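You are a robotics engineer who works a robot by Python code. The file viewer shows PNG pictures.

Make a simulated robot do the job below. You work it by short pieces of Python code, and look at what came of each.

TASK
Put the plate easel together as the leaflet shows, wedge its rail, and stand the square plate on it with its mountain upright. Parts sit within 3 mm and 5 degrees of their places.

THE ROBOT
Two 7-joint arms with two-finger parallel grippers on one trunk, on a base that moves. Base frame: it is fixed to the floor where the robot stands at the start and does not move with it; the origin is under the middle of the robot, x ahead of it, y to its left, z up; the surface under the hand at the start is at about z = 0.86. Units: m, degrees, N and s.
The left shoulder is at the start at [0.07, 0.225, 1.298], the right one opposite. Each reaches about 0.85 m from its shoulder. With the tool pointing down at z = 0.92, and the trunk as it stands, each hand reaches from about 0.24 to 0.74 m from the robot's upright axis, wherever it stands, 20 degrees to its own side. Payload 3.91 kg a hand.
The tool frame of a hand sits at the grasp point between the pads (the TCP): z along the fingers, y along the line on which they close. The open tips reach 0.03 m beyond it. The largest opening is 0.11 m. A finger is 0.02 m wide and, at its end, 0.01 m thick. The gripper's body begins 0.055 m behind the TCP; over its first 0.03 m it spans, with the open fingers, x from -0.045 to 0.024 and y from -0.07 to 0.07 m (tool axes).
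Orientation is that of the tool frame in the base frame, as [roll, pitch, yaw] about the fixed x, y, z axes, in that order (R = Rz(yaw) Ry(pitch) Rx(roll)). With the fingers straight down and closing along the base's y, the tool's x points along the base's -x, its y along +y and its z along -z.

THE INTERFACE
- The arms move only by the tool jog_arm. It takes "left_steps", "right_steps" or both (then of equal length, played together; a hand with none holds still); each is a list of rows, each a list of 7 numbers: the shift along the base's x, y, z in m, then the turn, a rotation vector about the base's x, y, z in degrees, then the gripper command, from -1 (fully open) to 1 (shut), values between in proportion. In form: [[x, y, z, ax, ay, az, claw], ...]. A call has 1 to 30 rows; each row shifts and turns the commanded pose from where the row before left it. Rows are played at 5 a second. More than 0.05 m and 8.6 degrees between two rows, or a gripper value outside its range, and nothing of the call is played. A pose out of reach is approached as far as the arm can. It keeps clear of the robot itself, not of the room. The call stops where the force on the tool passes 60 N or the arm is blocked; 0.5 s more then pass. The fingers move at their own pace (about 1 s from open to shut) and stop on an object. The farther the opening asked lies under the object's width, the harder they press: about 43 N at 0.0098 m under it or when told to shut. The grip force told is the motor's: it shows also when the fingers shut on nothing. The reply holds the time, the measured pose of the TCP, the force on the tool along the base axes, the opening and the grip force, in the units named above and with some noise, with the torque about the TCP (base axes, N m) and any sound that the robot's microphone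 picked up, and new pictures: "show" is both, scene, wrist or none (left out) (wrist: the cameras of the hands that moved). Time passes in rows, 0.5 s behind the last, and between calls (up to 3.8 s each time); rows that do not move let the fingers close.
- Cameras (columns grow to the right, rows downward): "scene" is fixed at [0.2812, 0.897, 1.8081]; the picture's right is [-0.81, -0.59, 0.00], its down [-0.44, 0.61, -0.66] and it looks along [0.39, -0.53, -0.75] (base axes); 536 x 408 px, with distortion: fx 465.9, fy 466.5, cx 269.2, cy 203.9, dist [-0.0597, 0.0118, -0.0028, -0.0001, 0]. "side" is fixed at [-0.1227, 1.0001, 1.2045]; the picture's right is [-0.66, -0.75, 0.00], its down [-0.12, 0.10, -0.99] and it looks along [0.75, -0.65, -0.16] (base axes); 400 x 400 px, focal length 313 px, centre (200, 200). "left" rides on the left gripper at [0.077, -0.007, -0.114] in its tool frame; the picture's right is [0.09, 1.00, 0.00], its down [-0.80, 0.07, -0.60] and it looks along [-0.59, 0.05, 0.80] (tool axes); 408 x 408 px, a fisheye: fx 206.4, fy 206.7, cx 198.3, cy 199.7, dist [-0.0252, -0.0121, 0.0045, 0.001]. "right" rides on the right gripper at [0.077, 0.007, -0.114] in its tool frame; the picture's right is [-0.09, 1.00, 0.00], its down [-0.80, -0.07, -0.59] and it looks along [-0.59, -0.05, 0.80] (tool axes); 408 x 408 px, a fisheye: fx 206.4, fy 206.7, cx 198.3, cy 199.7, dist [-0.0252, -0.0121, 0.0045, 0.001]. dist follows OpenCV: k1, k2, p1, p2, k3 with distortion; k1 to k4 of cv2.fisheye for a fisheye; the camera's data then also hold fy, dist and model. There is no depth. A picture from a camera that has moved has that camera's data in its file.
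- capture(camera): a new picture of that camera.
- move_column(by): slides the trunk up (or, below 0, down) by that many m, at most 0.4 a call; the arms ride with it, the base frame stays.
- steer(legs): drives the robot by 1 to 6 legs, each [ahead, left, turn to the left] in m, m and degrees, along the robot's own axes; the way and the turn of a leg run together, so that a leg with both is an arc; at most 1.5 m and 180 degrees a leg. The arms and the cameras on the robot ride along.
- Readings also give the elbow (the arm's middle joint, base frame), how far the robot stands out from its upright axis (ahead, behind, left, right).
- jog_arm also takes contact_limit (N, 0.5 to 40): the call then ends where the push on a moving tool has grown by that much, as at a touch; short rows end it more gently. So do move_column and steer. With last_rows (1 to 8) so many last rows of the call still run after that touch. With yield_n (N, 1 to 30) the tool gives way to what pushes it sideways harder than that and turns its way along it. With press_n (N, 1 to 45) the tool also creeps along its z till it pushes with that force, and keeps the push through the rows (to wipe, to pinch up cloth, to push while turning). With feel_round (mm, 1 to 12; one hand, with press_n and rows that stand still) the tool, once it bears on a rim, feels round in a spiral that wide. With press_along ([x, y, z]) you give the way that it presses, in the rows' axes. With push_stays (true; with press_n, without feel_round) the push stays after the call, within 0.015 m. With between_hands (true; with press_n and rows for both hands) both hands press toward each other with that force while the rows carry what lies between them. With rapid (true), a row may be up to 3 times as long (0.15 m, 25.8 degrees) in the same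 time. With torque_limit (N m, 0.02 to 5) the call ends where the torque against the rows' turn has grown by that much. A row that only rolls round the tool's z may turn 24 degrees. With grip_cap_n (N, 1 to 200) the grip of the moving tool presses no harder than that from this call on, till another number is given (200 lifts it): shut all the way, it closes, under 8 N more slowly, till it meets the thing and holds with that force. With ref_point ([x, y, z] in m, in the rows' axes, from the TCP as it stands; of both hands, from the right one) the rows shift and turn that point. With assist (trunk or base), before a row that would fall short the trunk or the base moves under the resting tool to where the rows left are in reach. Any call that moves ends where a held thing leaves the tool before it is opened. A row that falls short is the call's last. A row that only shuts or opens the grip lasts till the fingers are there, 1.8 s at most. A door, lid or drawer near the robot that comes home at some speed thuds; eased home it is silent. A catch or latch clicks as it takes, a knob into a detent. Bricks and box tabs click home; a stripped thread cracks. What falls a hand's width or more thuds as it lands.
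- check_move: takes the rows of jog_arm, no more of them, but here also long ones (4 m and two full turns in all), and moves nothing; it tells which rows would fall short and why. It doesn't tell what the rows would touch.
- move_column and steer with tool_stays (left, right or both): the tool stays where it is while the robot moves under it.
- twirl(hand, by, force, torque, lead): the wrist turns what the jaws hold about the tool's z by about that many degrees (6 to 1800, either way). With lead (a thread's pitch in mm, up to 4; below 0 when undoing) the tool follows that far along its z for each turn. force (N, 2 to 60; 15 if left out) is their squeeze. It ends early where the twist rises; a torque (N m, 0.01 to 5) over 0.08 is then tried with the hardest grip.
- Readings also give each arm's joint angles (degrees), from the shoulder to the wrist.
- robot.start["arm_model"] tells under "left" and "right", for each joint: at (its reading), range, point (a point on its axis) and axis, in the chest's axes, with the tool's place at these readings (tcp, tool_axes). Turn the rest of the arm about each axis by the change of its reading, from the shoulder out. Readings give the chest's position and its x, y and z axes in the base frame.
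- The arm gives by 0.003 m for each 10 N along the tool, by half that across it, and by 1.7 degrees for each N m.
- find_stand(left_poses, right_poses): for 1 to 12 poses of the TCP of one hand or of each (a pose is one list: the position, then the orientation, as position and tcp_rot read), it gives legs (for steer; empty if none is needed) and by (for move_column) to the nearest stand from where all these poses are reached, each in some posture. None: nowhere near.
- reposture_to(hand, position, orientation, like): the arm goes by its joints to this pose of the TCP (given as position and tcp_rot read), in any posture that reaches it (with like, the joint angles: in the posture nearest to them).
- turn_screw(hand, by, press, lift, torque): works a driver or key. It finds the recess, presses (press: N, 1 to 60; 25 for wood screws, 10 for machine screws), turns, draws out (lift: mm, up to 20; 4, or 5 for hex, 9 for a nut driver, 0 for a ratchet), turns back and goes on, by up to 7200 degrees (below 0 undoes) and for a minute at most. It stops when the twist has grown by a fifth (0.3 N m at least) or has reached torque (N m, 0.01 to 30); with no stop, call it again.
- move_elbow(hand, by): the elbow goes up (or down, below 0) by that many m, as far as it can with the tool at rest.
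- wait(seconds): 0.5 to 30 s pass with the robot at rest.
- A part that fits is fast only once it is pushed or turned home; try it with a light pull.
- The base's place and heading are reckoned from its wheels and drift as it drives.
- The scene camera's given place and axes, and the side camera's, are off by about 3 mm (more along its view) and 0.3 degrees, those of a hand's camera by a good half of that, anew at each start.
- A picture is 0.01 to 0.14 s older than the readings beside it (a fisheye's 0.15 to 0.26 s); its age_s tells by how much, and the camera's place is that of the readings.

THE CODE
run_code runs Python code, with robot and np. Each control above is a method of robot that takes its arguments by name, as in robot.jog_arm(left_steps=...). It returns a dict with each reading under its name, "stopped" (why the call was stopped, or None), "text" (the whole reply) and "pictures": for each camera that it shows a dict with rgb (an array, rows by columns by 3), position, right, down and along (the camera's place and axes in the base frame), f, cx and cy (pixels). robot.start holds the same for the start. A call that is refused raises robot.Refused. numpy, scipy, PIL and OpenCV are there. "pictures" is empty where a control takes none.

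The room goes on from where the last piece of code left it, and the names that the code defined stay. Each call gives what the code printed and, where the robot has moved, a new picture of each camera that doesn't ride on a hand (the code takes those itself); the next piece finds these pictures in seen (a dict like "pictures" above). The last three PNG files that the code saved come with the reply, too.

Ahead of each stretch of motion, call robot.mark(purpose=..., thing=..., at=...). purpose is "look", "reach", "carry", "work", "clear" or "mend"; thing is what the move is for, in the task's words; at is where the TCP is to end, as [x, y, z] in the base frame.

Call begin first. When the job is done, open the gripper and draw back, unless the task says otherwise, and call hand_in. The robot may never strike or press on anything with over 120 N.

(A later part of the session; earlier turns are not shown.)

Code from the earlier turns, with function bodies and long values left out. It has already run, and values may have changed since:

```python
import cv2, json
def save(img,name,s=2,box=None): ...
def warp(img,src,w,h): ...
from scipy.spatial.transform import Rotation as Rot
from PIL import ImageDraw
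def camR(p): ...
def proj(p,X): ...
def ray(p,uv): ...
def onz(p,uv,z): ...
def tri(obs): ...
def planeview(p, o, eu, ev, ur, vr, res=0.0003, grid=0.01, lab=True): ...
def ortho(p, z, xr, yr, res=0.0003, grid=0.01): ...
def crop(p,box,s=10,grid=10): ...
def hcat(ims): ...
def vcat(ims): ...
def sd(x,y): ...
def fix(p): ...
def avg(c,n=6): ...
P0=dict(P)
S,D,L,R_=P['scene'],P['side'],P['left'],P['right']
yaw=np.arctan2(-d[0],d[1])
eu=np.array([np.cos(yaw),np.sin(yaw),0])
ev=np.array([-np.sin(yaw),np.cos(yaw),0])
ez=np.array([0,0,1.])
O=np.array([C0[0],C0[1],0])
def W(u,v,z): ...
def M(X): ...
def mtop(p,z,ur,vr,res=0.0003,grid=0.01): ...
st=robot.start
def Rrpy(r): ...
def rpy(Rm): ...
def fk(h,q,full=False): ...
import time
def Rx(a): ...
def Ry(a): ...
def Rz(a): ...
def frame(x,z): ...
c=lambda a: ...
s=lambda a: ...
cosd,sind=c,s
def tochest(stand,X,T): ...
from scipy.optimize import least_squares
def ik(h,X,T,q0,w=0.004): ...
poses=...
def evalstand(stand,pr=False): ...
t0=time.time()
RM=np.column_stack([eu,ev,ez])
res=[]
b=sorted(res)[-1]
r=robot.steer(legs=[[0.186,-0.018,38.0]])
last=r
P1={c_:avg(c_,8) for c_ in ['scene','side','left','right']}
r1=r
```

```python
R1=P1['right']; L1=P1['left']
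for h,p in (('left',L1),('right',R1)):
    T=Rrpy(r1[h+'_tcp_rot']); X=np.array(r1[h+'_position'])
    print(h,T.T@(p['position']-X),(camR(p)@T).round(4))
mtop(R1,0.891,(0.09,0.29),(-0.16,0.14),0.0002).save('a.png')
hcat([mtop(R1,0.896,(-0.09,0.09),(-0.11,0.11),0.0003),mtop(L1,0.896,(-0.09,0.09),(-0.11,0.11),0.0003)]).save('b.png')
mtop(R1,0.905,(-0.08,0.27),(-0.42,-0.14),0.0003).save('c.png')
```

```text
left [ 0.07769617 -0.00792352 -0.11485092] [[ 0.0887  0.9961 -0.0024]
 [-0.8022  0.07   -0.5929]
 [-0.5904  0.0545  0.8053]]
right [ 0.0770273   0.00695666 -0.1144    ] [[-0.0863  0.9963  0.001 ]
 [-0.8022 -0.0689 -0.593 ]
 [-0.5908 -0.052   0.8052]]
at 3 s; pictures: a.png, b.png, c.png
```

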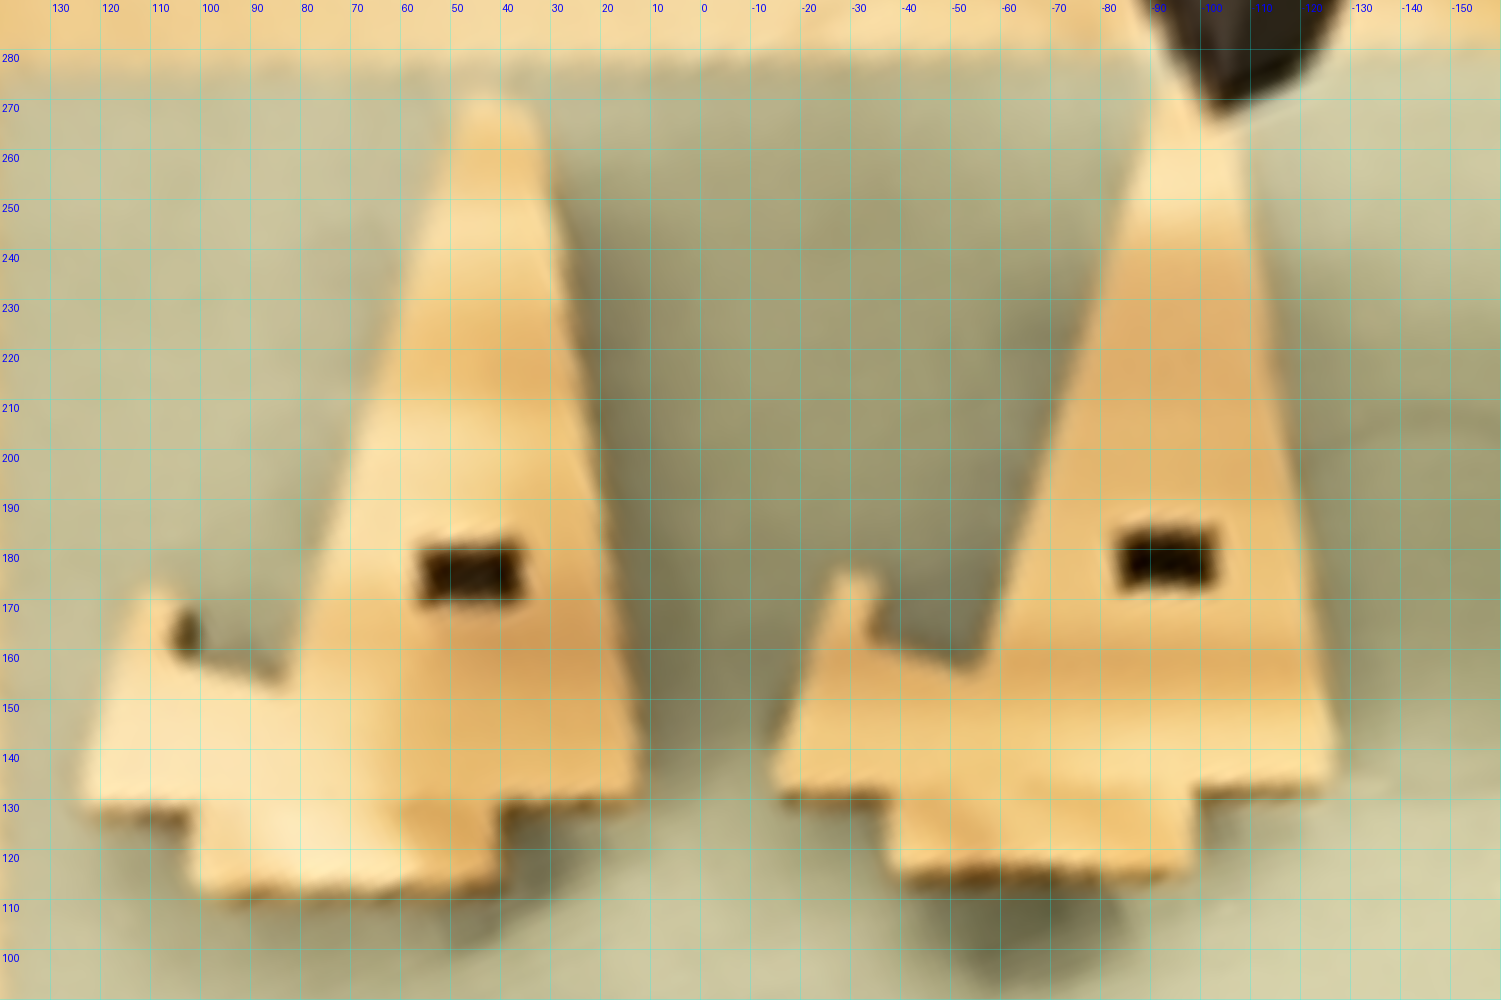

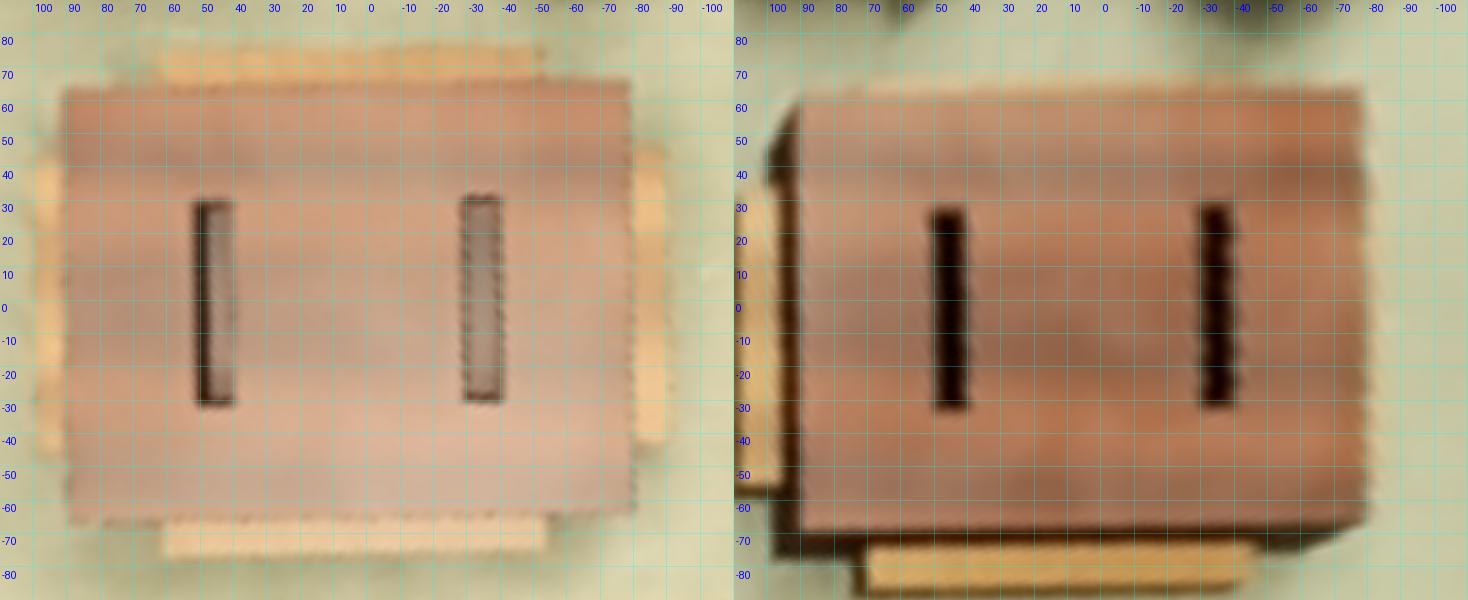

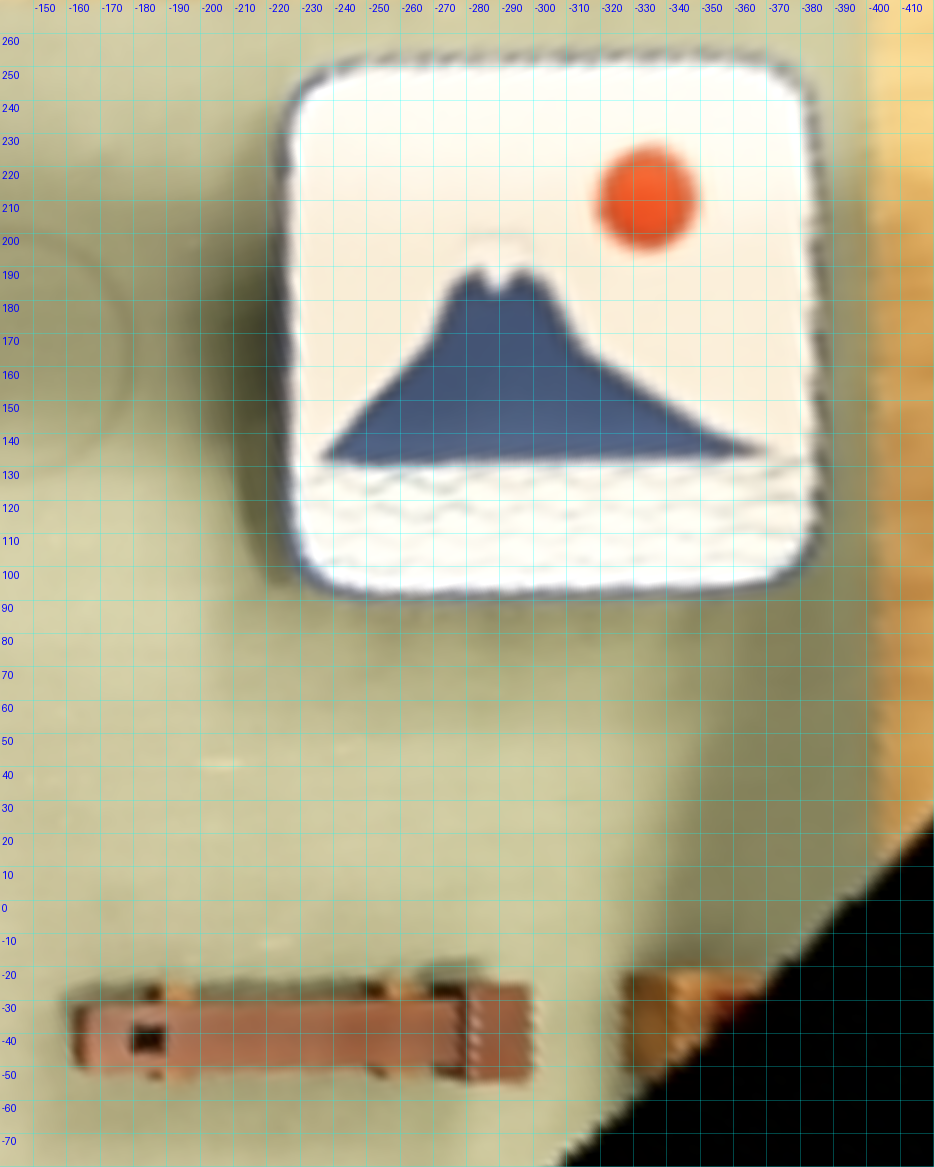

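```python
from scipy.ndimage import map_coordinates
from scipy.spatial import cKDTree
def rv(a): return Rot.from_rotvec(np.radians(a)).as_matrix()
def rect(x0,x1,y0,y1): return np.array([[x0,y0],[x1,y0],[x1,y1],[x0,y1]],float)
# a prism: (loops, z0, z1, R, t) in mm, mat frame
def pedges(pr):
    loops,z0,z1,Rm,t=pr; A=[];B=[]
    for lp in loops:
        n=len(lp); a0=np.c_[lp,np.full(n,z0)]; a1=np.c_[lp,np.full(n,z1)]
        A+= [a1,a0,a0]; B+=[np.roll(a1,-1,0),np.roll(a0,-1,0),a1]
    return np.vstack(A)@Rm.T+t,np.vstack(B)@Rm.T+t
def inpoly(loops,xy):
    ins=np.zeros(len(xy),bool)
    for lp in loops:
        for a,b in zip(lp,np.roll(lp,-1,0)):
            if a[1]==b[1]: continue
            ins^=((a[1]>xy[:,1])!=(b[1]>xy[:,1]))&(xy[:,0]<(b[0]-a[0])*(xy[:,1]-a[1])/(b[1]-a[1])+a[0])
    return ins
def hidden(prs,Cc,X):
    hid=np.zeros(len(X),bool); Ln=np.linalg.norm(X-Cc,axis=1); lim=1-0.05/Ln
    with np.errstate(all='ignore'):
      for loops,z0,z1,Rm,t in prs:
        o=Rm.T@(Cc-t); d=(X-Cc)@Rm
        for z in (z0,z1):
            k=(z-o[2])/d[:,2]; hid|=(k>0)&(k<lim)&inpoly(loops,o[:2]+k[:,None]*d[:,:2])
        for lp in loops:
            for a,b in zip(lp,np.roll(lp,-1,0)):
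                e=b-a; n=np.array([e[1],-e[0]]); k=((a-o[:2])@n)/(d[:,:2]@n); h=o+k[:,None]*d; w=((h[:,:2]-a)@e)/(e@e)
                hid|=(k>0)&(k<lim)&(w>=0)&(w<=1)&(h[:,2]>=z0)&(h[:,2]<=z1)
    return hid
PAR={}; PRI={}
def par(n,v,sd): PAR[n]=float(v); PRI[n]=(float(v),sd)
def par6(n,sp,sr,v=(0,)*6):
    for i in range(6): par(n+str(i),v[i],(sp if i<3 else sr))
def g6(p,n): return np.array([p[n+str(i)] for i in range(6)])
MNT={'left':(np.array([77.,-7,-114.]),np.array([[.0872,.9962,0],[-.8018,.0701,-.5934],[-.5912,.0517,.8049]])),
     'right':(np.array([77.,7,-114.]),np.array([[-.0872,.9962,0],[-.8018,-.0701,-.5934],[-.5912,-.0517,.8049]]))}
for h in MNT:
    U,_,Vt=np.linalg.svd(MNT[h][1]); MNT[h]=(MNT[h][0],U@Vt); par6('he'+h,1.7,0.17)
for h in ('scene','side'): par6('he'+h,3.5,0.3)
for k in '01': par('ox'+k,O[0]*1000-(k=='1')*1.5,20); par('oy'+k,O[1]*1000+(k=='1')*5.5,20); par('yaw'+k,np.degrees(yaw)+(k=='1')*0.9,3)
def tomat(p,X,T,k='1'):
    Rm=Rz(p['yaw'+k]); return Rm.T@(np.array(X)*1000-[p['ox'+k],p['oy'+k],0]),Rm.T@T
def tobase(X,T=np.eye(3),k='1'):
    p=PAR; Rm=Rz(p['yaw'+k]); return (Rm@np.array(X,float)+[p['ox'+k],p['oy'+k],0])/1000,Rm@T
VW={}
def addview(name,cam,pic,objs,k='1',gap=None):
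    VW[name]=dict(name=name,cam=cam,pic=pic,objs=objs,k=('0' if cam in('scene','side') else k),gap=gap,img=cv2.GaussianBlur(pic['rgb'].astype(np.float32),(0,0),0.4))
    if cam in MNT: par6('n'+name,0.4,0.05)
def vtool(p,v,noise=True):
    X,T=tomat(p,v['pic']['position'],camR(v['pic']).T,v['k']); m,Rm=MNT[v['cam']]
    T=T@Rm; X=X-T@m
    if noise: n=g6(p,'n'+v['name']); X=X+n[:3]; T=rv(n[3:])@T
    return X,T
def vcam(p,v):
    he=g6(p,'he'+v['cam'])
    if v['cam'] in MNT:
        X,T=vtool(p,v); m,Rm=MNT[v['cam']]; X=X+T@(m+he[:3]); T=T@rv(he[3:])@Rm.T
    else:
        X,T=tomat(p,v['pic']['position'],camR(v['pic']).T,'0'); X=X+he[:3]; T=rv(he[3:])@T
    q=dict(v['pic']); q['position']=X; q['right'],q['down'],q['along']=T.T; return q
OBJ={}
def vprs(p,v): return [pr for o in v['objs'] for pr in OBJ[o.lstrip('~')](p,v)]
def vedges(p,v):
    E=[pedges(pr) for o in v['objs'] if o[0]!='~' for pr in OBJ[o](p,v)]
    return np.vstack([e[0] for e in E]),np.vstack([e[1] for e in E])
def handocc(X,T,gap):
    g=gap/2
    return [([rect(-45,25.5,-74,74)],-100,-54,T,X),([rect(-11,11,g-.2,g+13)],-55,29,T,X),([rect(-11,11,-g-13,-g+.2)],-55,29,T,X),([rect(-13,13,g+5,g+21)],-55,6,T,X),([rect(-13,13,-g-21,-g-5)],-55,6,T,X)]
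def sample(p,v,step=1.0):
    cam=vcam(p,v); A,B=vedges(p,v); ln=np.linalg.norm(proj(cam,A)-proj(cam,B),axis=1); I=[];Tt=[]
    for i,l in enumerate(ln):
        n=int(min(l,400)/step)
        if n>0: I+=[i]*n; Tt+=list((np.arange(n)+.5)/n)
    I=np.array(I); Tt=np.array(Tt); X=A[I]+Tt[:,None]*(B-A)[I]
    prs=vprs(p,v)
    if v['cam'] in MNT: prs=prs+handocc(*vtool(p,v),v['gap'])
    uv=proj(cam,X); H,Wd=v['img'].shape[:2]
    ok=(~hidden(prs,cam['position'],X))&(uv[:,0]>4)&(uv[:,0]<Wd-5)&(uv[:,1]>4)&(uv[:,1]<H-5)&((X-cam['position'])@cam['along']>0)
    if v['cam'] in MNT: ok&=np.hypot(uv[:,0]-198,uv[:,1]-199)<214
    d=(B-A)[I]; tg=proj(cam,X+0.1*d/np.linalg.norm(d,axis=1)[:,None])-uv; tg/=np.linalg.norm(tg,axis=1)[:,None]
    return I[ok],Tt[ok],uv[ok],np.c_[-tg[ok,1],tg[ok,0]]
def measure(p,v,rng=2.0,iso=2.2,thr=9):
    I,Tt,uv,n=sample(p,v); ok=np.ones(len(I),bool)
    for a,b in cKDTree(uv).query_pairs(iso):
        if I[a]!=I[b] and (abs((uv[a]-uv[b])@n[a])>0.25 or abs(n[a]@n[b])<0.98): ok[a]=ok[b]=False
    I,Tt,uv,n=I[ok],Tt[ok],uv[ok],n[ok]
    ds=np.arange(-rng-.5,rng+.51,0.1); q=uv[:,None]+ds[None,:,None]*n[:,None]; tg=np.c_[n[:,1],-n[:,0]]
    pf=sum(np.stack([map_coordinates(v['img'][...,ch],[q[...,1]+o*tg[:,1,None],q[...,0]+o*tg[:,0,None]],order=3,mode='nearest') for ch in range(3)],-1) for o in(-.7,0,.7))/3
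    g=np.linalg.norm(pf[:,10:]-pf[:,:-10],axis=2); dc=ds[5:-5]; k=(g*np.exp(-dc**2/(2*(2*rng)**2))).argmax(1)
    for it in range(4):
        kk=np.clip(k[:,None]+[-1,0,1],0,len(dc)-1); k=kk[np.arange(len(k)),np.take_along_axis(g,kk,1).argmax(1)]
    gm=g[np.arange(len(k)),k]
    ok=(gm>thr)&(k>0)&(k<len(dc)-1)
    v['m']=(I[ok],Tt[ok],(uv+dc[k,None]*n)[ok],n[ok],np.minimum(1,gm[ok]/40)**.5)
def vres(p,v):
    I,Tt,uv,n,w=v['m']; A,B=vedges(p,v); X=A[I]+Tt[:,None]*(B-A)[I]
    return ((proj(vcam(p,v),X)-uv)*n).sum(1)
EXTRA=[]
def fit(views,free,rngs=(3,2,1.5),extra=(),show=True,iso=2.2):
    names=[n for n in PAR if any(n==f or (f[-1]=='*' and n[:-1]==f[:-1]) for f in free)]
    for rng in rngs:
        for vn in views: measure(PAR,VW[vn],rng,iso)
        def f(x):
            p=dict(PAR); p.update(zip(names,x)); out=[]
            for vn in views:
                r=vres(p,VW[vn]); cs=0.15+0.15*rng
                out.append(np.sign(r)*cs*np.sqrt(np.log1p((r/cs)**2))*VW[vn]['m'][4]/0.7)
            out+=[e(p) for e in extra]
            out.append([(p[n]-PRI[n][0])/PRI[n][1] for n in names]); return np.concatenate(out)
        x0=np.array([PAR[n] for n in names])
        r=least_squares(lambda d:f(x0+d-1),np.ones(len(x0)),diff_step=1e-4,max_nfev=10,x_scale='jac',ftol=1e-4); PAR.update(zip(names,map(float,x0+r.x-1)))
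    sd=np.sqrt(np.diag(np.linalg.inv(r.jac.T@r.jac)))
    if show:
        print('; '.join('%s %.2f±%.2f'%(n,PAR[n],e) for n,e in zip(names,sd) if n[0]!='n'))
        print({vn:(len(VW[vn]['m'][0]),round(float(np.median(abs(vres(PAR,VW[vn])))),2),)+(tuple(map(float,g6(PAR,'n'+vn).round(2))) if 'n'+vn+'0' in names else ()) for vn in views})
def overlay(vn,box=None,s=None,objs=None,grid=0):
    v=VW[vn]
    if objs: v=dict(v,objs=objs)
    I,Tt,uv,n=sample(PAR,v,1.0)
    if box is None: box=tuple(np.r_[uv.min(0)-8,uv.max(0)+8].astype(int))
    if s is None: s=max(2,int(min(1300/(box[2]-box[0]),1000/(box[3]-box[1]))))
    im=crop(v['pic'],box,s,grid); d=ImageDraw.Draw(im)
    for x,y in (uv-box[:2])*s: d.rectangle([x-.5,y-.5,x+.5,y+.5],fill=(0,80,255))
    return im
I3=np.eye(3)
for n,v_,e in [('zb',896.3,3),('bu',65,1),('bv',85,1),('su',30.7,1),('sw',5.7,1),('sv',40,.5),('zm',870,3),('zu',891,3),('th',10,1),
  ('tw',30,1),('tl',17.5,2),('toe',-54,2),('heel',59,2),('na',-12.5,2),('nh',22,2),('al',18,1),('ln',125,3),('tipw',14,2),('nw',24,2),('lh',12.5,2),('lw',9,2),('ha',25.7,2),('hh',45.3,2),('hw',10.6,1),('ht',6.4,1),
  ('m0',-100,5),('m1',295,8),('m2',-440,8),('m3',140,5)]: par(n,v_,e)
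OBJ['base']=lambda p,v:[([rect(-p['bu'],p['bu'],-p['bv'],p['bv'])]+[rect(-p['su'],p['su'],k*p['sv']-p['sw'],k*p['sv']+p['sw']) for k in(1,-1)],p['zb']-0.01,p['zb'],I3,np.zeros(3))]
OBJ['mat']=lambda p,v:[([rect(p['m0'],p['m1'],p['m2'],p['m3'])],p['zm']-10,p['zm'],I3,np.zeros(3))]
def uploops(p):
    e=np.array([sind(p['al']),cosd(p['al'])]); f=np.array([-e[1],e[0]]); N=np.array([p['na'],p['nh']]); tw=p['tw']
    return [np.array([[-tw,-p['tl']],[tw,-p['tl']],[tw,0],[p['heel'],0],N+p['ln']*e-p['tipw']*f,N+p['ln']*e,N,N+p['nw']*f,N+p['nw']*f+p['lh']*e,N+(p['nw']+p['lw'])*f+p['lh']*e,[p['toe'],0],[-tw,0]]),rect(p['ha']-p['hw'],p['ha']+p['hw'],p['hh']-p['ht'],p['hh']+p['ht'])]
def upprism(p,Rm,t): return [(uploops(p),-p['th']/2,p['th']/2,Rm,t)]
RLY=np.column_stack([[0,-1,0],[1,0,0],[0,0,1.]]); RST=np.column_stack([[1,0,0],[0,0,1],[0,-1,0.]])
for k,v_ in (('A',64),('B',-75)):
    par('l%s0'%k,131.5,5); par('l%s1'%k,v_,5); par('l%s2'%k,0,2)
    OBJ['ly'+k]=lambda p,v,k=k:upprism(p,Rz(p['l%s2'%k])@RLY,np.array([p['l%s0'%k],p['l%s1'%k],p['zu']-p['th']/2]))
FING={'left':[(126.3,154.9),(128.4,176.3),(265.2,166.3),(260.0,186.6),(107.6,216.6),(276.5,225)],'right':[(125.4,167.0),(130.9,187.6),(263.9,155.6),(262.4,176.8),(113.9,225),(282,217.5)]}
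par('fw',9.5,1); par('fz',28,2)
def fingres(p):
    out=[]
    for h in FING:
        he=g6(p,'he'+h); m,Rm=MNT[h]; q=dict(L); q['position']=m+he[:3]; q['right'],q['down'],q['along']=(rv(he[3:])@Rm.T).T
        X=np.array([[p['fw'],-55,p['fz']],[-p['fw'],-55,p['fz']],[p['fw'],55,p['fz']],[-p['fw'],55,p['fz']]])
        out+=list((proj(q,X)-FING[h][:4]).ravel()/0.35)
        for uv,y in zip(FING[h][4:],(-55,55)):
            d=ray(q,uv); Xh=q['position']+d*(y-q['position'][1])/d[1]; out.append((Xh[0]+p['fw'])/0.4)
    return np.array(out)
ob=['base','lyA','lyB']
addview('S0','scene',P0['scene'],ob); addview('L0','left',P0['left'],['base'],'0',110); addview('R0','right',P0['right'],ob,'0',110)
addview('L1','left',L1,ob,'1',110); addview('R1','right',R1,ob,'1',110)
UPS=['tw','tl','toe','heel','na','nh','al','ln','tipw','nw','lh','lw','ha','hh','hw','ht','th']
t0=time.time()
vs=['S0','L0','R0','L1','R1']
fit(vs,['ox*','oy*','yaw*','heleft*','heright*','hescene*','zb','zu','lA*','lB*','fw','fz'],rngs=(3,2),extra=[fingres])
print(time.time()-t0)
overlay('R1').save('a.png'); overlay('S0').save('b.png'); overlay('L1').save('c.png')
```

```text
heleft0 -0.41±0.24; heleft1 2.08±0.21; heleft2 0.09±0.94; heleft3 0.21±0.05; heleft4 -0.09±0.08; heleft5 -0.16±0.06; heright0 -1.20±0.27; heright1 2.46±0.20; heright2 1.11±0.93; heright3 -0.10±0.04; heright4 0.19±0.08; heright5 0.16±0.07; hescene0 -1.44±2.64; hescene1 -3.72±1.59; hescene2 0.71±2.58; hescene3 0.11±0.12; hescene4 0.10±0.13; hescene5 0.24±0.13; ox0 595.34±0.43; oy0 224.70±0.29; yaw0 8.28±0.11; ox1 592.23±0.41; oy1 231.37±0.26; yaw1 8.93±0.11; zb 898.40±0.95; zu 892.71±1.05; lA0 130.04±0.52; lA1 63.03±0.36; lA2 -0.25±0.24; lB0 131.04±0.48; lB1 -75.50±0.34; lB2 -0.22±0.23; fw 9.61±0.10; fz 28.18±0.94
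{'S0': (639, 0.11), 'L0': (662, 0.12), 'R0': (485, 0.12), 'L1': (695, 0.21), 'R1': (982, 0.18)}
1.2740287780761719
at 3 s; pictures: a.png, b.png, c.png
```

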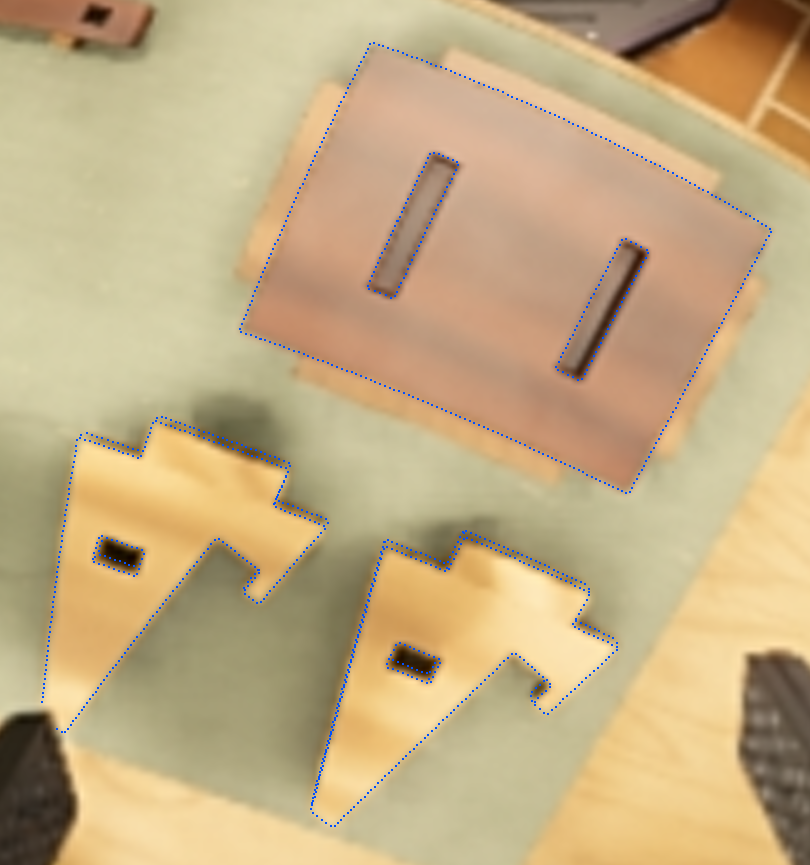

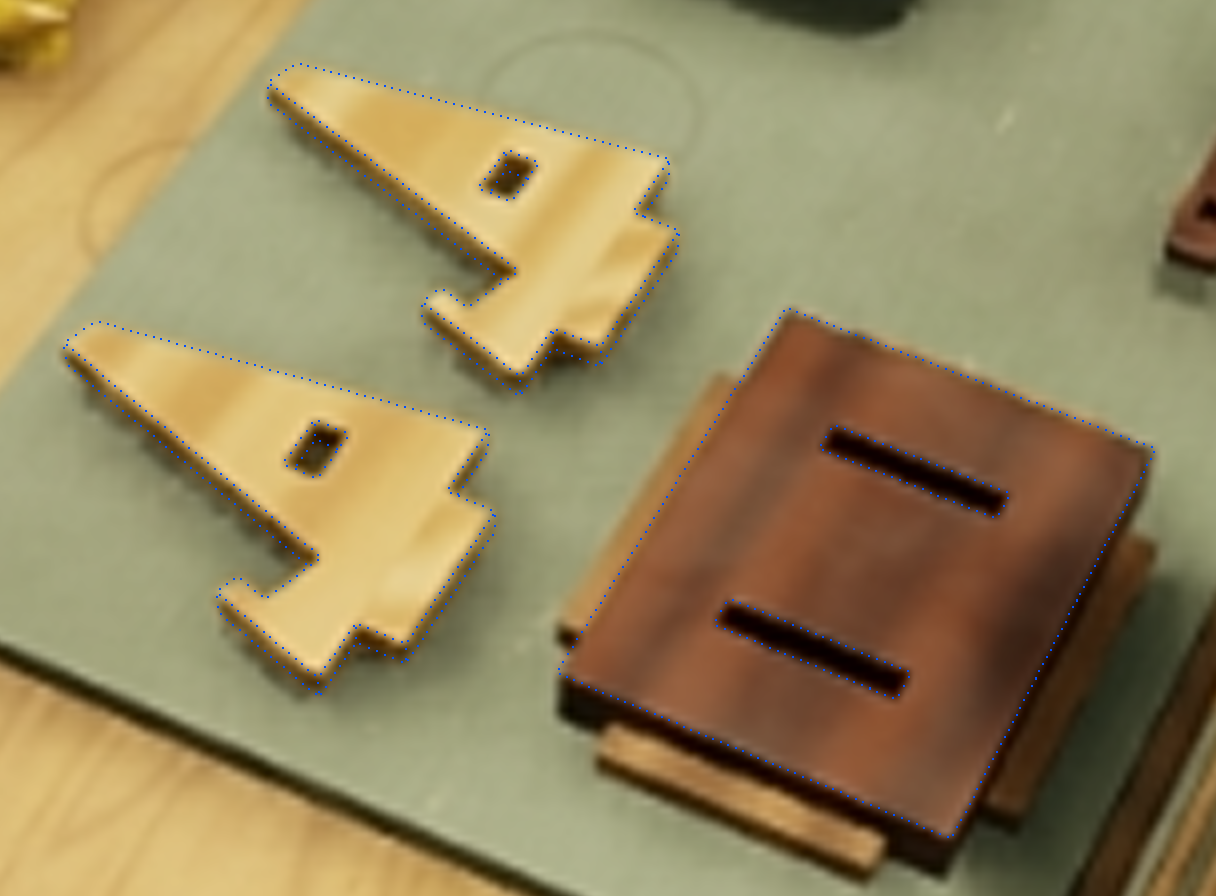

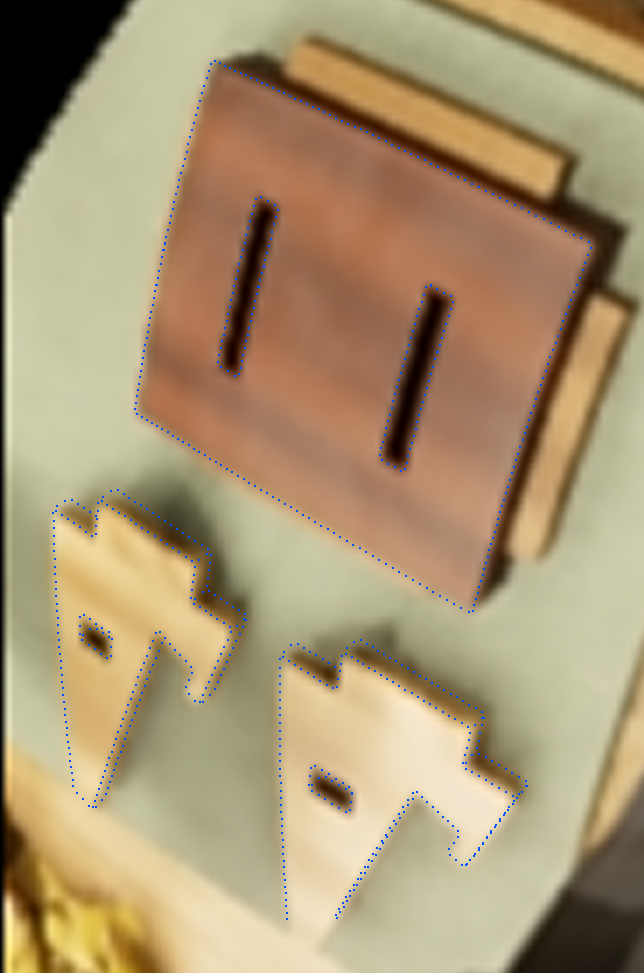

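```python
CAL=['ox*','oy*','yaw*','heleft*','heright*','hescene*','zb','fw','fz','bu','bv','su','sw','sv']
fit(vs,CAL+['zu','lA*','lB*']+UPS+['n%s*'%v for v in vs],rngs=(2,1.5),extra=[fingres])
def rd(r,h): return tomat(PAR,r[h+'_position'],Rrpy(r[h+'_tcp_rot']))
CMD={h:[np.array(last[h+'_position'],float),Rrpy(last[h+'_tcp_rot']),-1.0] for h in('left','right')}
def cl(gap): return float(np.clip(1-2*gap/110,-1,1))
def cur(h='right'): return tomat(PAR,CMD[h][0],CMD[h][1])
def mkrows(h,wps,n=None,dl=40,da=8.0,smooth=0,ease=True):
    # wps: list of (X mm mat, T mat, claw); evenly timed, corners rounded
    X0,T0,g0=CMD[h]; K=[(X0,T0,g0)]+[tobase(X,T)+(g,) for X,T,g in wps]
    Xs=[X0];Qs=[Rot.from_matrix(T0).as_quat()];Gs=[g0]
    for (a,Ta,ga),(b,Tb,gb) in zip(K,K[1:]):
        w=Rot.from_matrix(Tb@Ta.T).as_rotvec(); m=max(2,int(np.ceil(20*max(np.linalg.norm(b-a)*1000/dl,np.degrees(np.linalg.norm(w))/da))))
        for t in np.arange(1,m+1)/m:
            Xs.append(a+t*(b-a)); q=(Rot.from_rotvec(t*w)*Rot.from_matrix(Ta)).as_quat(); Qs.append(q*np.sign(q@Qs[-1])); Gs.append(ga+t*(gb-ga))
    Z=np.c_[Xs,Qs,Gs]; N=len(Z)-1
    if smooth:
        k=min(int(smooth*10),N-1); Zp=np.vstack([2*Z[0]-Z[k:0:-1],Z,2*Z[-1]-Z[-2:-k-2:-1]]); Z[:,:7]=np.stack([np.convolve(Zp[:,j],np.ones(2*k+1)/(2*k+1),'valid') for j in range(7)],1)
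    if n is None: n=int(np.ceil(N/20))+(1 if ease and N>40 else 0)
    wt=np.ones(n)
    if ease and n>3: wt[0]=wt[-1]=.5
    ts=np.r_[0,np.cumsum(wt)]/wt.sum()*N; Y=np.stack([np.interp(ts,np.arange(N+1),Z[:,j]) for j in range(8)],1)
    return [[float(x) for x in np.r_[b[:3]-a[:3],(Rot.from_quat(b[3:7])*Rot.from_quat(a[3:7]).inv()).as_rotvec(degrees=True),np.clip(b[7],-1,1)]] for a,b in zip(Y,Y[1:])]
def rep(r,h='right'):
    X,T=rd(r,h); Xc,Tc=cur(h); Rm=Rz(PAR['yaw1'])
    print(h,'t',r['t'],'stop:',r['stopped'],'X',X.round(1),'dX',(X-Xc).round(1),'dR',Rot.from_matrix(T@Tc.T).as_rotvec(degrees=True).round(2),'F',(Rm.T@r[h+'_contact_force']).round(1),'Tq',(Rm.T@r[h+'_torque']).round(2),'gap',r[h+'_finger_gap'],r[h+'_finger_force'],'q',r[h+'_joint angles'],'chest',r['chest position'][2])
    for k in r:
        if k not in st and k not in('taken',): print('  ',k,r[k])
def play(left=None,right=None,**kw):
    global last
    a={}
    if left is not None: a['left_steps']=left
    if right is not None: a['right_steps']=right
    r=robot.jog_arm(**a,**kw); last=r
    for h,rows in(('left',left),('right',right)):
        if rows is None: continue
        for w in rows:
            CMD[h][0]=CMD[h][0]+w[:3]; CMD[h][1]=rv(w[3:6])@CMD[h][1]; CMD[h][2]=w[6]
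        rep(r,h)
        if r['stopped'] or 'press_n' in kw or 'yield_n' in kw: sync(h)
    return r
def sync(h='right'): CMD[h][0]=np.array(last[h+'_position'],float); CMD[h][1]=Rrpy(last[h+'_tcp_rot'])
def mark(p,t,X): robot.mark(purpose=p,thing=t,at=[round(float(x),4) for x in tobase(X)[0]])
az=np.array([cosd(-30),sind(-30),0]); TL=frame(-cosd(55)*az-sind(55)*ez,sind(55)*az-cosd(55)*ez); XL=np.array([-145,105,1075.])
lp=uploops(PAR)[0]; print(lp.round(1))
ab=np.degrees(np.arctan2(lp[3][0]-lp[4][0],lp[4][1]-lp[3][1])); print('back angle',ab)
Tg=frame([cosd(5),-sind(5),0],[0,0,-1])
rr=mkrows('right',[([208,37,985],Tg,cl(80))]); rl=mkrows('left',[(XL,TL,-1)],n=len(rr))
print(len(rr)); print(robot.check_move(left_steps=rl,right_steps=rr)['text'])
Ti=frame([sind(5),0,cosd(5)],[0,1,0])
rr2=mkrows('right',[([208,37,985],Tg,0),([208,37,903],Tg,0),([208,37,960],Tg,0),([27,23,1010],Ti,0),([27,23,976],Ti,0)],n=30)
print(robot.check_move(right_steps=rr2)['text'])
```

```text
heleft0 -0.56±0.27; heleft1 1.74±0.27; heleft2 0.20±0.96; heleft3 0.01±0.07; heleft4 -0.08±0.10; heleft5 -0.14±0.08; heright0 -0.80±0.29; heright1 2.42±0.27; heright2 0.77±0.95; heright3 -0.03±0.08; heright4 0.05±0.10; heright5 0.10±0.08; hescene0 -2.12±2.70; hescene1 -0.01±2.04; hescene2 3.56±2.73; hescene3 0.15±0.12; hescene4 0.03±0.14; hescene5 0.24±0.14; ox0 596.77±0.71; oy0 225.98±0.55; yaw0 8.26±0.12; ox1 592.71±0.62; oy1 231.49±0.51; yaw1 8.98±0.11; zb 896.53±1.14; bu 65.46±0.13; bv 85.45±0.15; su 30.78±0.41; sw 5.52±0.08; sv 40.10±0.10; zu 891.00±1.30; th 9.34±0.81; tw 30.46±0.49; tl 17.32±0.69; toe -54.42±0.82; heel 59.85±0.63; al 18.18±0.60; ln 125.42±1.89; tipw 14.01±1.01; lh 12.50±2.00; lw 9.01±1.46; ha 25.70±2.00; hh 45.89±0.93; hw 10.60±1.00; ht 5.90±0.69; lA0 130.12±0.80; lA1 63.61±0.62; lA2 0.06±0.57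; lB0 130.90±0.80; lB1 -75.30±0.58; lB2 0.02±0.58; fw 9.61±0.10; fz 27.91±0.95
{'S0': (640, 0.1), 'L0': (662, 0.19, -0.01, 0.23, 0.25, 0.02, -0.02, 0.0), 'R0': (490, 0.1, 0.04, -0.23, -0.05, -0.02, -0.01, -0.02), 'L1': (715, 0.11, 0.32, -0.1, 0.2, -0.02, -0.02, -0.0), 'R1': (1016, 0.13, -0.32, 0.1, -0.46, 0.0, 0.01, 0.02)}
[[-30.5 -17.3]
 [ 30.5 -17.3]
 [ 30.5   0. ]
 [ 59.8   0. ]
 [ 40.5 137.5]
 [ 27.2 141.9]
 [-12.   22.8]
 [-34.8  30.2]
 [-30.9  42.1]
 [-39.4  44.9]
 [-54.4   0. ]
 [-30.5   0. ]]
back angle 8.01949442295038
20
every row is in reach
every row is in reach
at 3 s; pictures: scene, side
```

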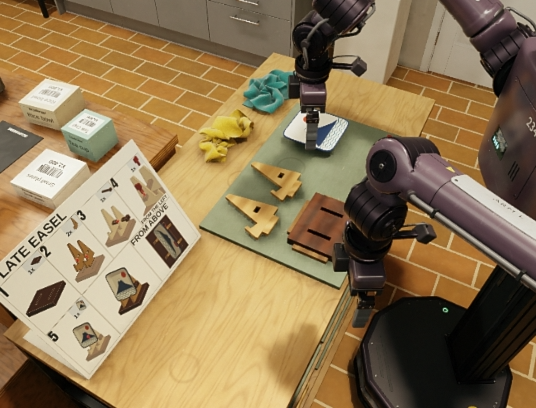

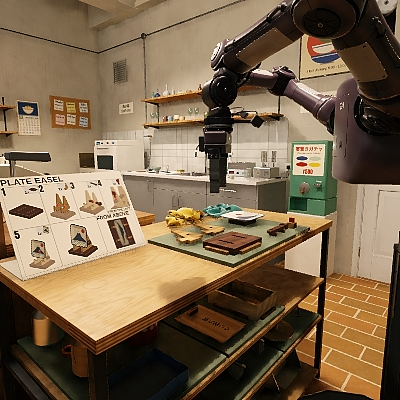

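```python
mark('reach','first upright',[202,36.7,903])
rr=mkrows('right',[([202,36.7,965],Tg,cl(78))]); rl=mkrows('left',[(XL,TL,-1)],n=len(rr))
r=play(left=rl,right=rr); print(r['text'])
def shot(name,h,objs,n=5):
    p=avg(h,n); addview(name,h,p,objs,'1',last[h+'_finger_gap']*1000 if h in MNT else None); return p
R2=shot('R2','right',['lyA','lyB']); L2=shot('L2','left',['base'])
for h,vn in(('right','R2'),('left','L2')):
    X,T=vtool(PAR,VW[vn]); print(X-cur(h)[0],Rot.from_matrix(T@cur(h)[1].T).as_rotvec(degrees=True))
overlay('R2',(0,0,408,408),3).save('a.png'); overlay('L2',(0,0,408,408),3).save('b.png')
```

```text
left t 9.0 stop: None X [-145.6  102.1 1074.8] dX [-0.6 -2.9 -0.2] dR [ 0.05 -0.03  0.31] F [ 0.2 -0.5  0. ] Tq [-0.03 -0.01 -0.02] gap 0.1099 0.1 q [-2.1, 40.8, -6.3, 144.6, -67.6, -25.2, 67.3] chest 1.2976
   left joints allow a turn about the tool's z of [240.0, -100.0]
   right joints allow a turn about the tool's z of [200.0, -170.0]
right t 9.0 stop: None X [197.8  37.1 965.7] dX [-4.2  0.4  0.7] dR [-0.21 -0.08  0.12] F [ 0.3 -0.  -0.9] Tq [-0.01 -0.03 -0.04] gap 0.0782 0.1 q [97.4, 11.0, -127.5, 51.4, -64.8, 27.3, -12.2] chest 1.2976
   left joints allow a turn about the tool's z of [240.0, -100.0]
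   right joints allow a turn about the tool's z of [200.0, -170.0]
t: 9.0
left_position: [0.433, 0.3096, 1.0748]
left_tcp_rot: [179.9, 55.0, 159.2]
left_contact_force: [0.3, -0.5, 0.0]
left_torque: [-0.03, -0.01, -0.02]
left_finger_gap: 0.1099
left_finger_force: 0.1
left_joint angles: [-2.1, 40.8, -6.3, 144.6, -67.6, -25.2, 67.3]
left_elbow: [-0.0057, 0.422, 1.0702]
right_position: [0.7823, 0.299, 0.9657]
right_tcp_rot: [179.8, -0.1, 4.1]
right_contact_force: [0.3, 0.0, -0.9]
right_torque: [-0.01, -0.03, -0.04]
right_finger_gap: 0.0782
right_finger_force: 0.1
right_joint angles: [97.4, 11.0, -127.5, 51.4, -64.8, 27.3, -12.2]
right_elbow: [0.6378, 0.0564, 1.3269]
left joints allow a turn about the tool's z of: [240.0, -100.0]
right joints allow a turn about the tool's z of: [200.0, -170.0]
trunk travel left (down, up): [-0.793, 0.147]
robot x, y, heading: [0.1836, 0.0411, 37.8]
stands out: [0.718, 0.265, 0.496, 0.347]
chest position: [0.1874, 0.0454, 1.2976]
chest axes: [[0.7903, 0.6127, -0.0038], [-0.6128, 0.7903, -0.0004], [0.0028, 0.0027, 1.0]]
[-3.50588038 -1.48701316  2.60802667] [-0.22056051  0.0446714   0.1870097 ]
[-1.47370448 -1.39675313  0.42357512] [-0.07648489 -0.07154778  0.34633181]
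at 9 s; pictures: scene, side, a.png, b.png
```

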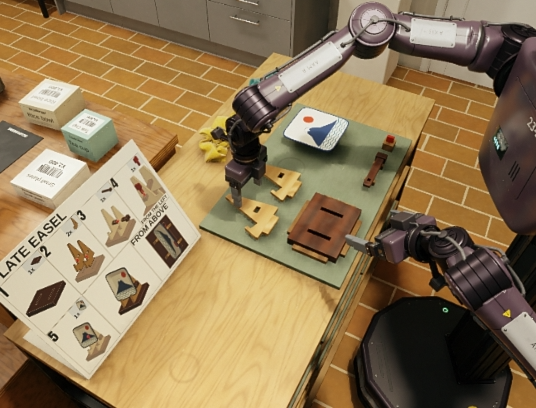

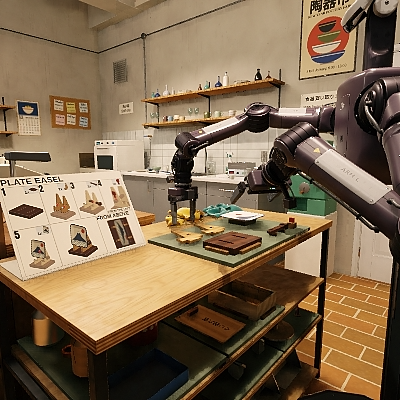

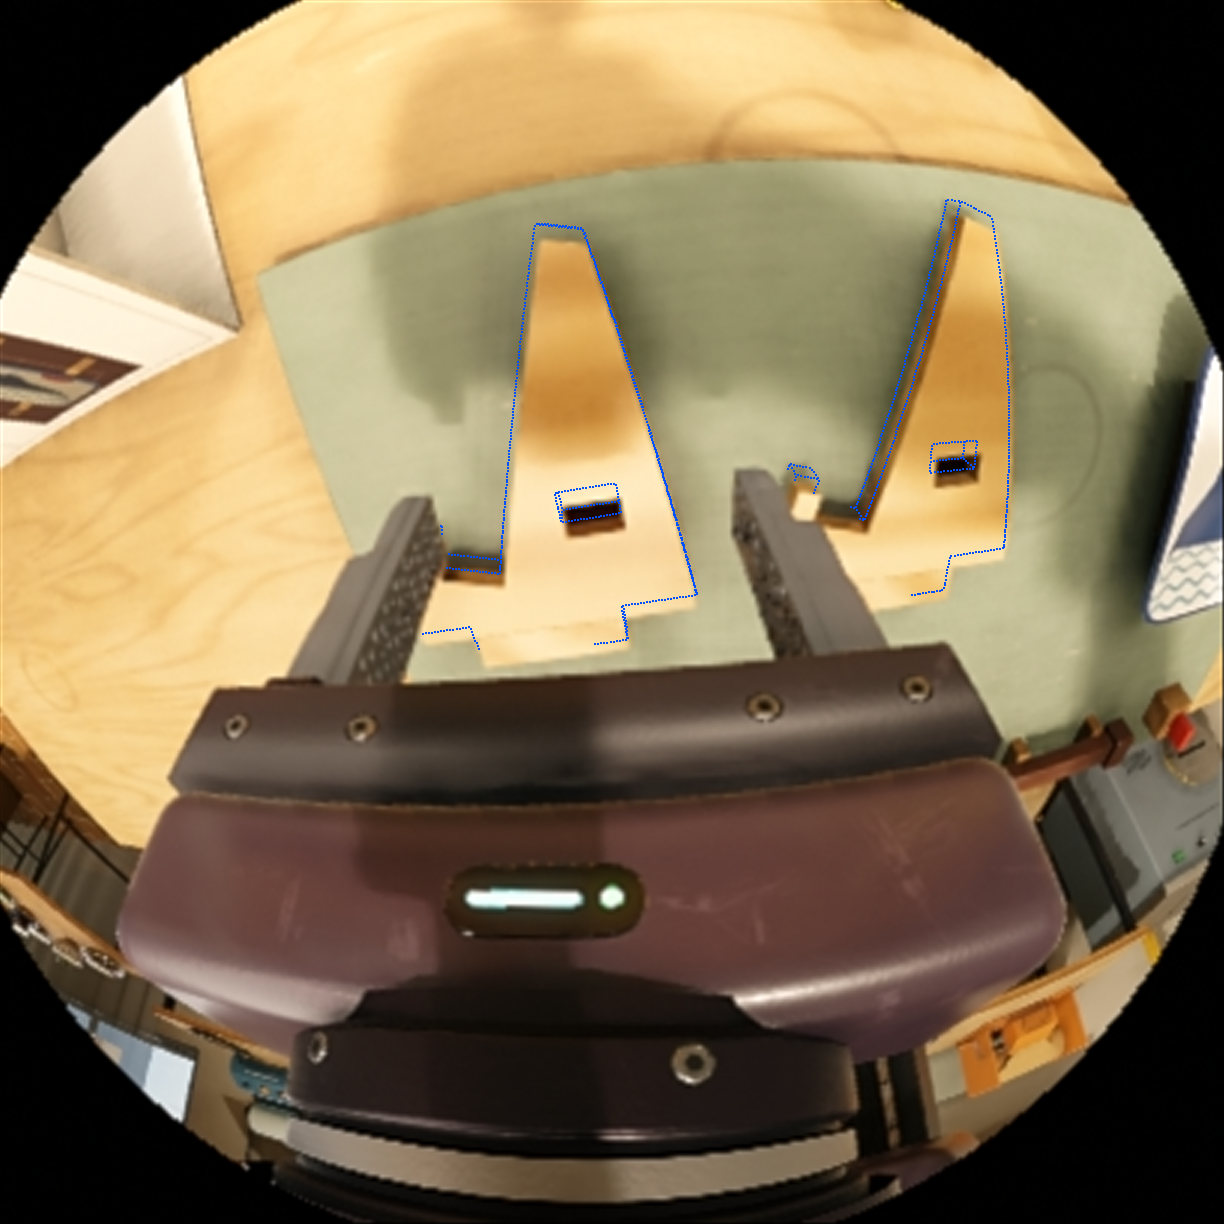

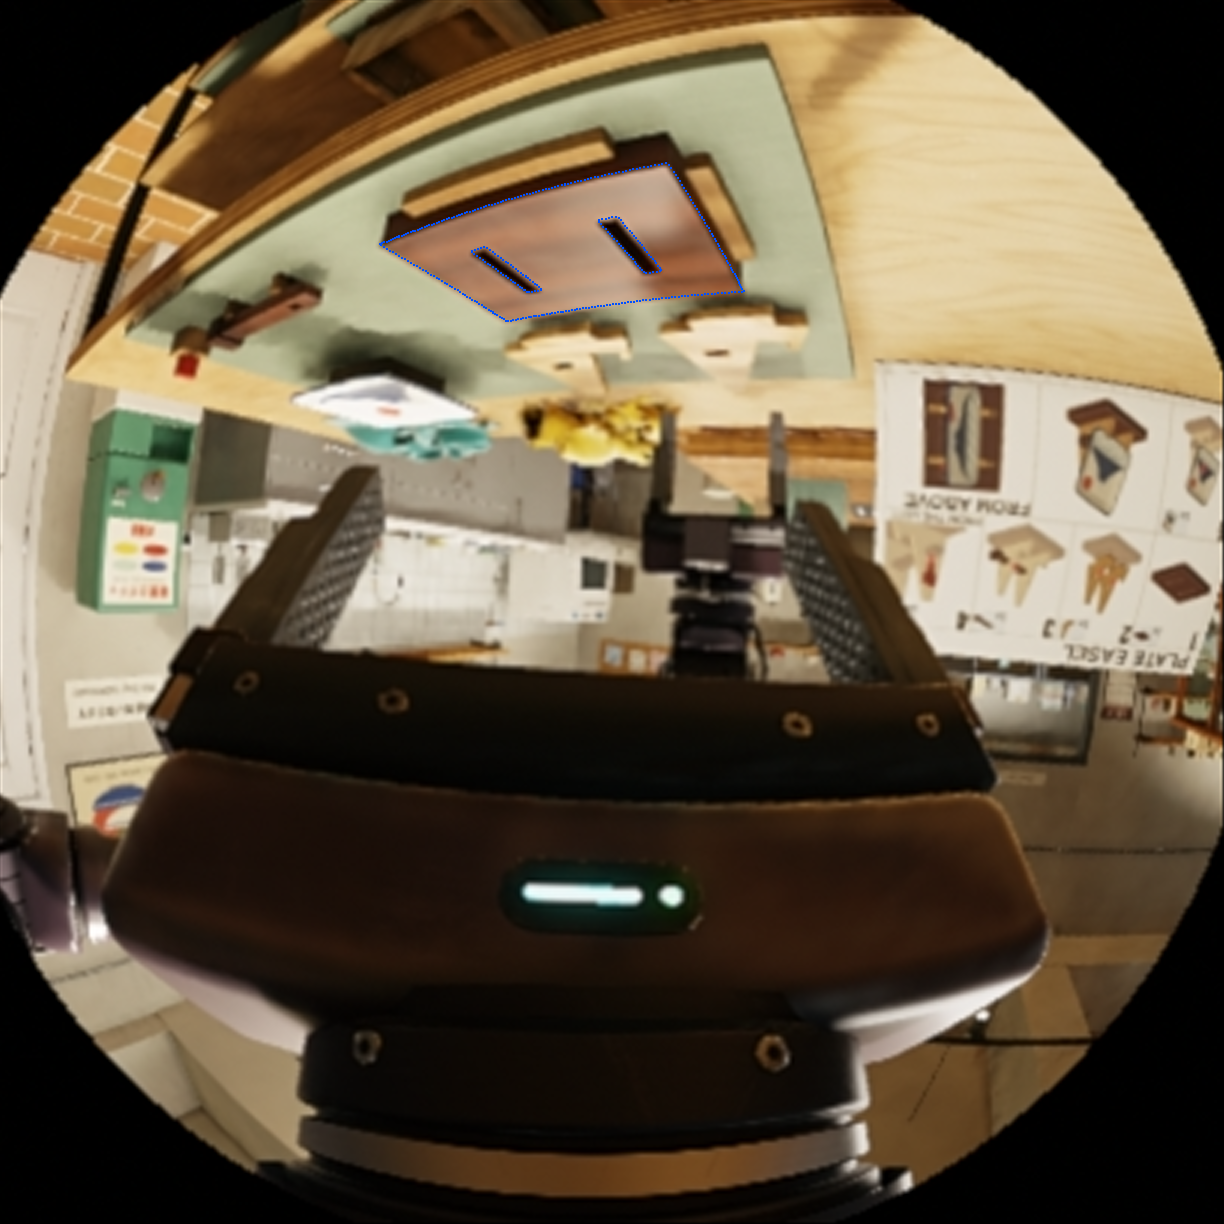

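```python
for i in range(5):
    r=robot.wait(seconds=0.5); last=r
    o=[]
    for h in('right','left'):
        p=robot.capture(camera=h)['pictures'][h]
        Xv,Tv=vtool(PAR,dict(pic=p,k='1',cam=h),False); X,T=rd(r,h); Xc,Tc=cur(h)
        print(h,r['t'],(X-Xc).round(1),(Xv-Xc).round(1),Rot.from_matrix(T@Tc.T).as_rotvec(degrees=True).round(2),Rot.from_matrix(Tv@Tc.T).as_rotvec(degrees=True).round(2),r[h+'_joint angles'],r['chest position'])
```

```text
right 9.5 [-4.1  0.6  0.7] [-3.3 -1.3  2.6] [-0.31 -0.07  0.12] [-0.22  0.06  0.16] [97.4, 11.0, -127.5, 51.4, -64.9, 27.3, -12.2] [0.1875, 0.0456, 1.2976]
left 9.5 [ 0.4 -2.3  1.5] [-0.4 -1.6  0.8] [ 0.05 -0.03  0.31] [-0.14 -0.06  0.44] [-2.1, 40.7, -6.5, 144.5, -67.5, -25.3, 67.2] [0.1875, 0.0456, 1.2976]
right 10.0 [-4.2  0.6  0.7] [-3.4 -1.3  2.5] [-0.31 -0.07  0.12] [-0.23  0.06  0.17] [97.4, 11.0, -127.5, 51.4, -64.9, 27.3, -12.2] [0.1875, 0.0456, 1.2976]
left 10.0 [ 0.4 -2.3  1.6] [-0.4 -1.6  0.8] [ 0.05 -0.03  0.31] [-0.15 -0.06  0.43] [-2.1, 40.7, -6.5, 144.5, -67.5, -25.3, 67.2] [0.1875, 0.0456, 1.2976]
right 10.5 [-4.2  0.6  0.7] [-3.4 -1.3  2.5] [-0.31 -0.07  0.12] [-0.23  0.06  0.17] [97.4, 11.0, -127.5, 51.4, -64.9, 27.3, -12.2] [0.1874, 0.0456, 1.2976]
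left 10.5 [ 0.4 -2.4  1.6] [-0.4 -1.6  0.8] [ 0.05 -0.03  0.31] [-0.15 -0.06  0.43] [-2.1, 40.7, -6.5, 144.5, -67.5, -25.3, 67.2] [0.1874, 0.0456, 1.2976]
right 11.0 [-4.2  0.6  0.7] [-3.4 -1.3  2.6] [-0.31 -0.07  0.12] [-0.23  0.06  0.16] [97.4, 11.0, -127.5, 51.4, -64.9, 27.3, -12.2] [0.1874, 0.0456, 1.2976]
left 11.0 [ 0.4 -2.4  1.6] [-0.4 -1.6  0.8] [ 0.05 -0.03  0.31] [-0.15 -0.06  0.43] [-2.1, 40.7, -6.5, 144.5, -67.5, -25.3, 67.2] [0.1874, 0.0456, 1.2976]
right 11.5 [-4.2  0.6  0.7] [-3.4 -1.3  2.6] [-0.31 -0.07  0.12] [-0.23  0.06  0.16] [97.4, 11.0, -127.5, 51.4, -64.9, 27.3, -12.2] [0.1874, 0.0456, 1.2976]
left 11.5 [ 0.4 -2.4  1.6] [-0.4 -1.6  0.8] [ 0.05 -0.03  0.31] [-0.15 -0.06  0.43] [-2.1, 40.7, -6.5, 144.5, -67.5, -25.3, 67.2] [0.1874, 0.0456, 1.2976]
at 12 s; pictures: scene, side
```

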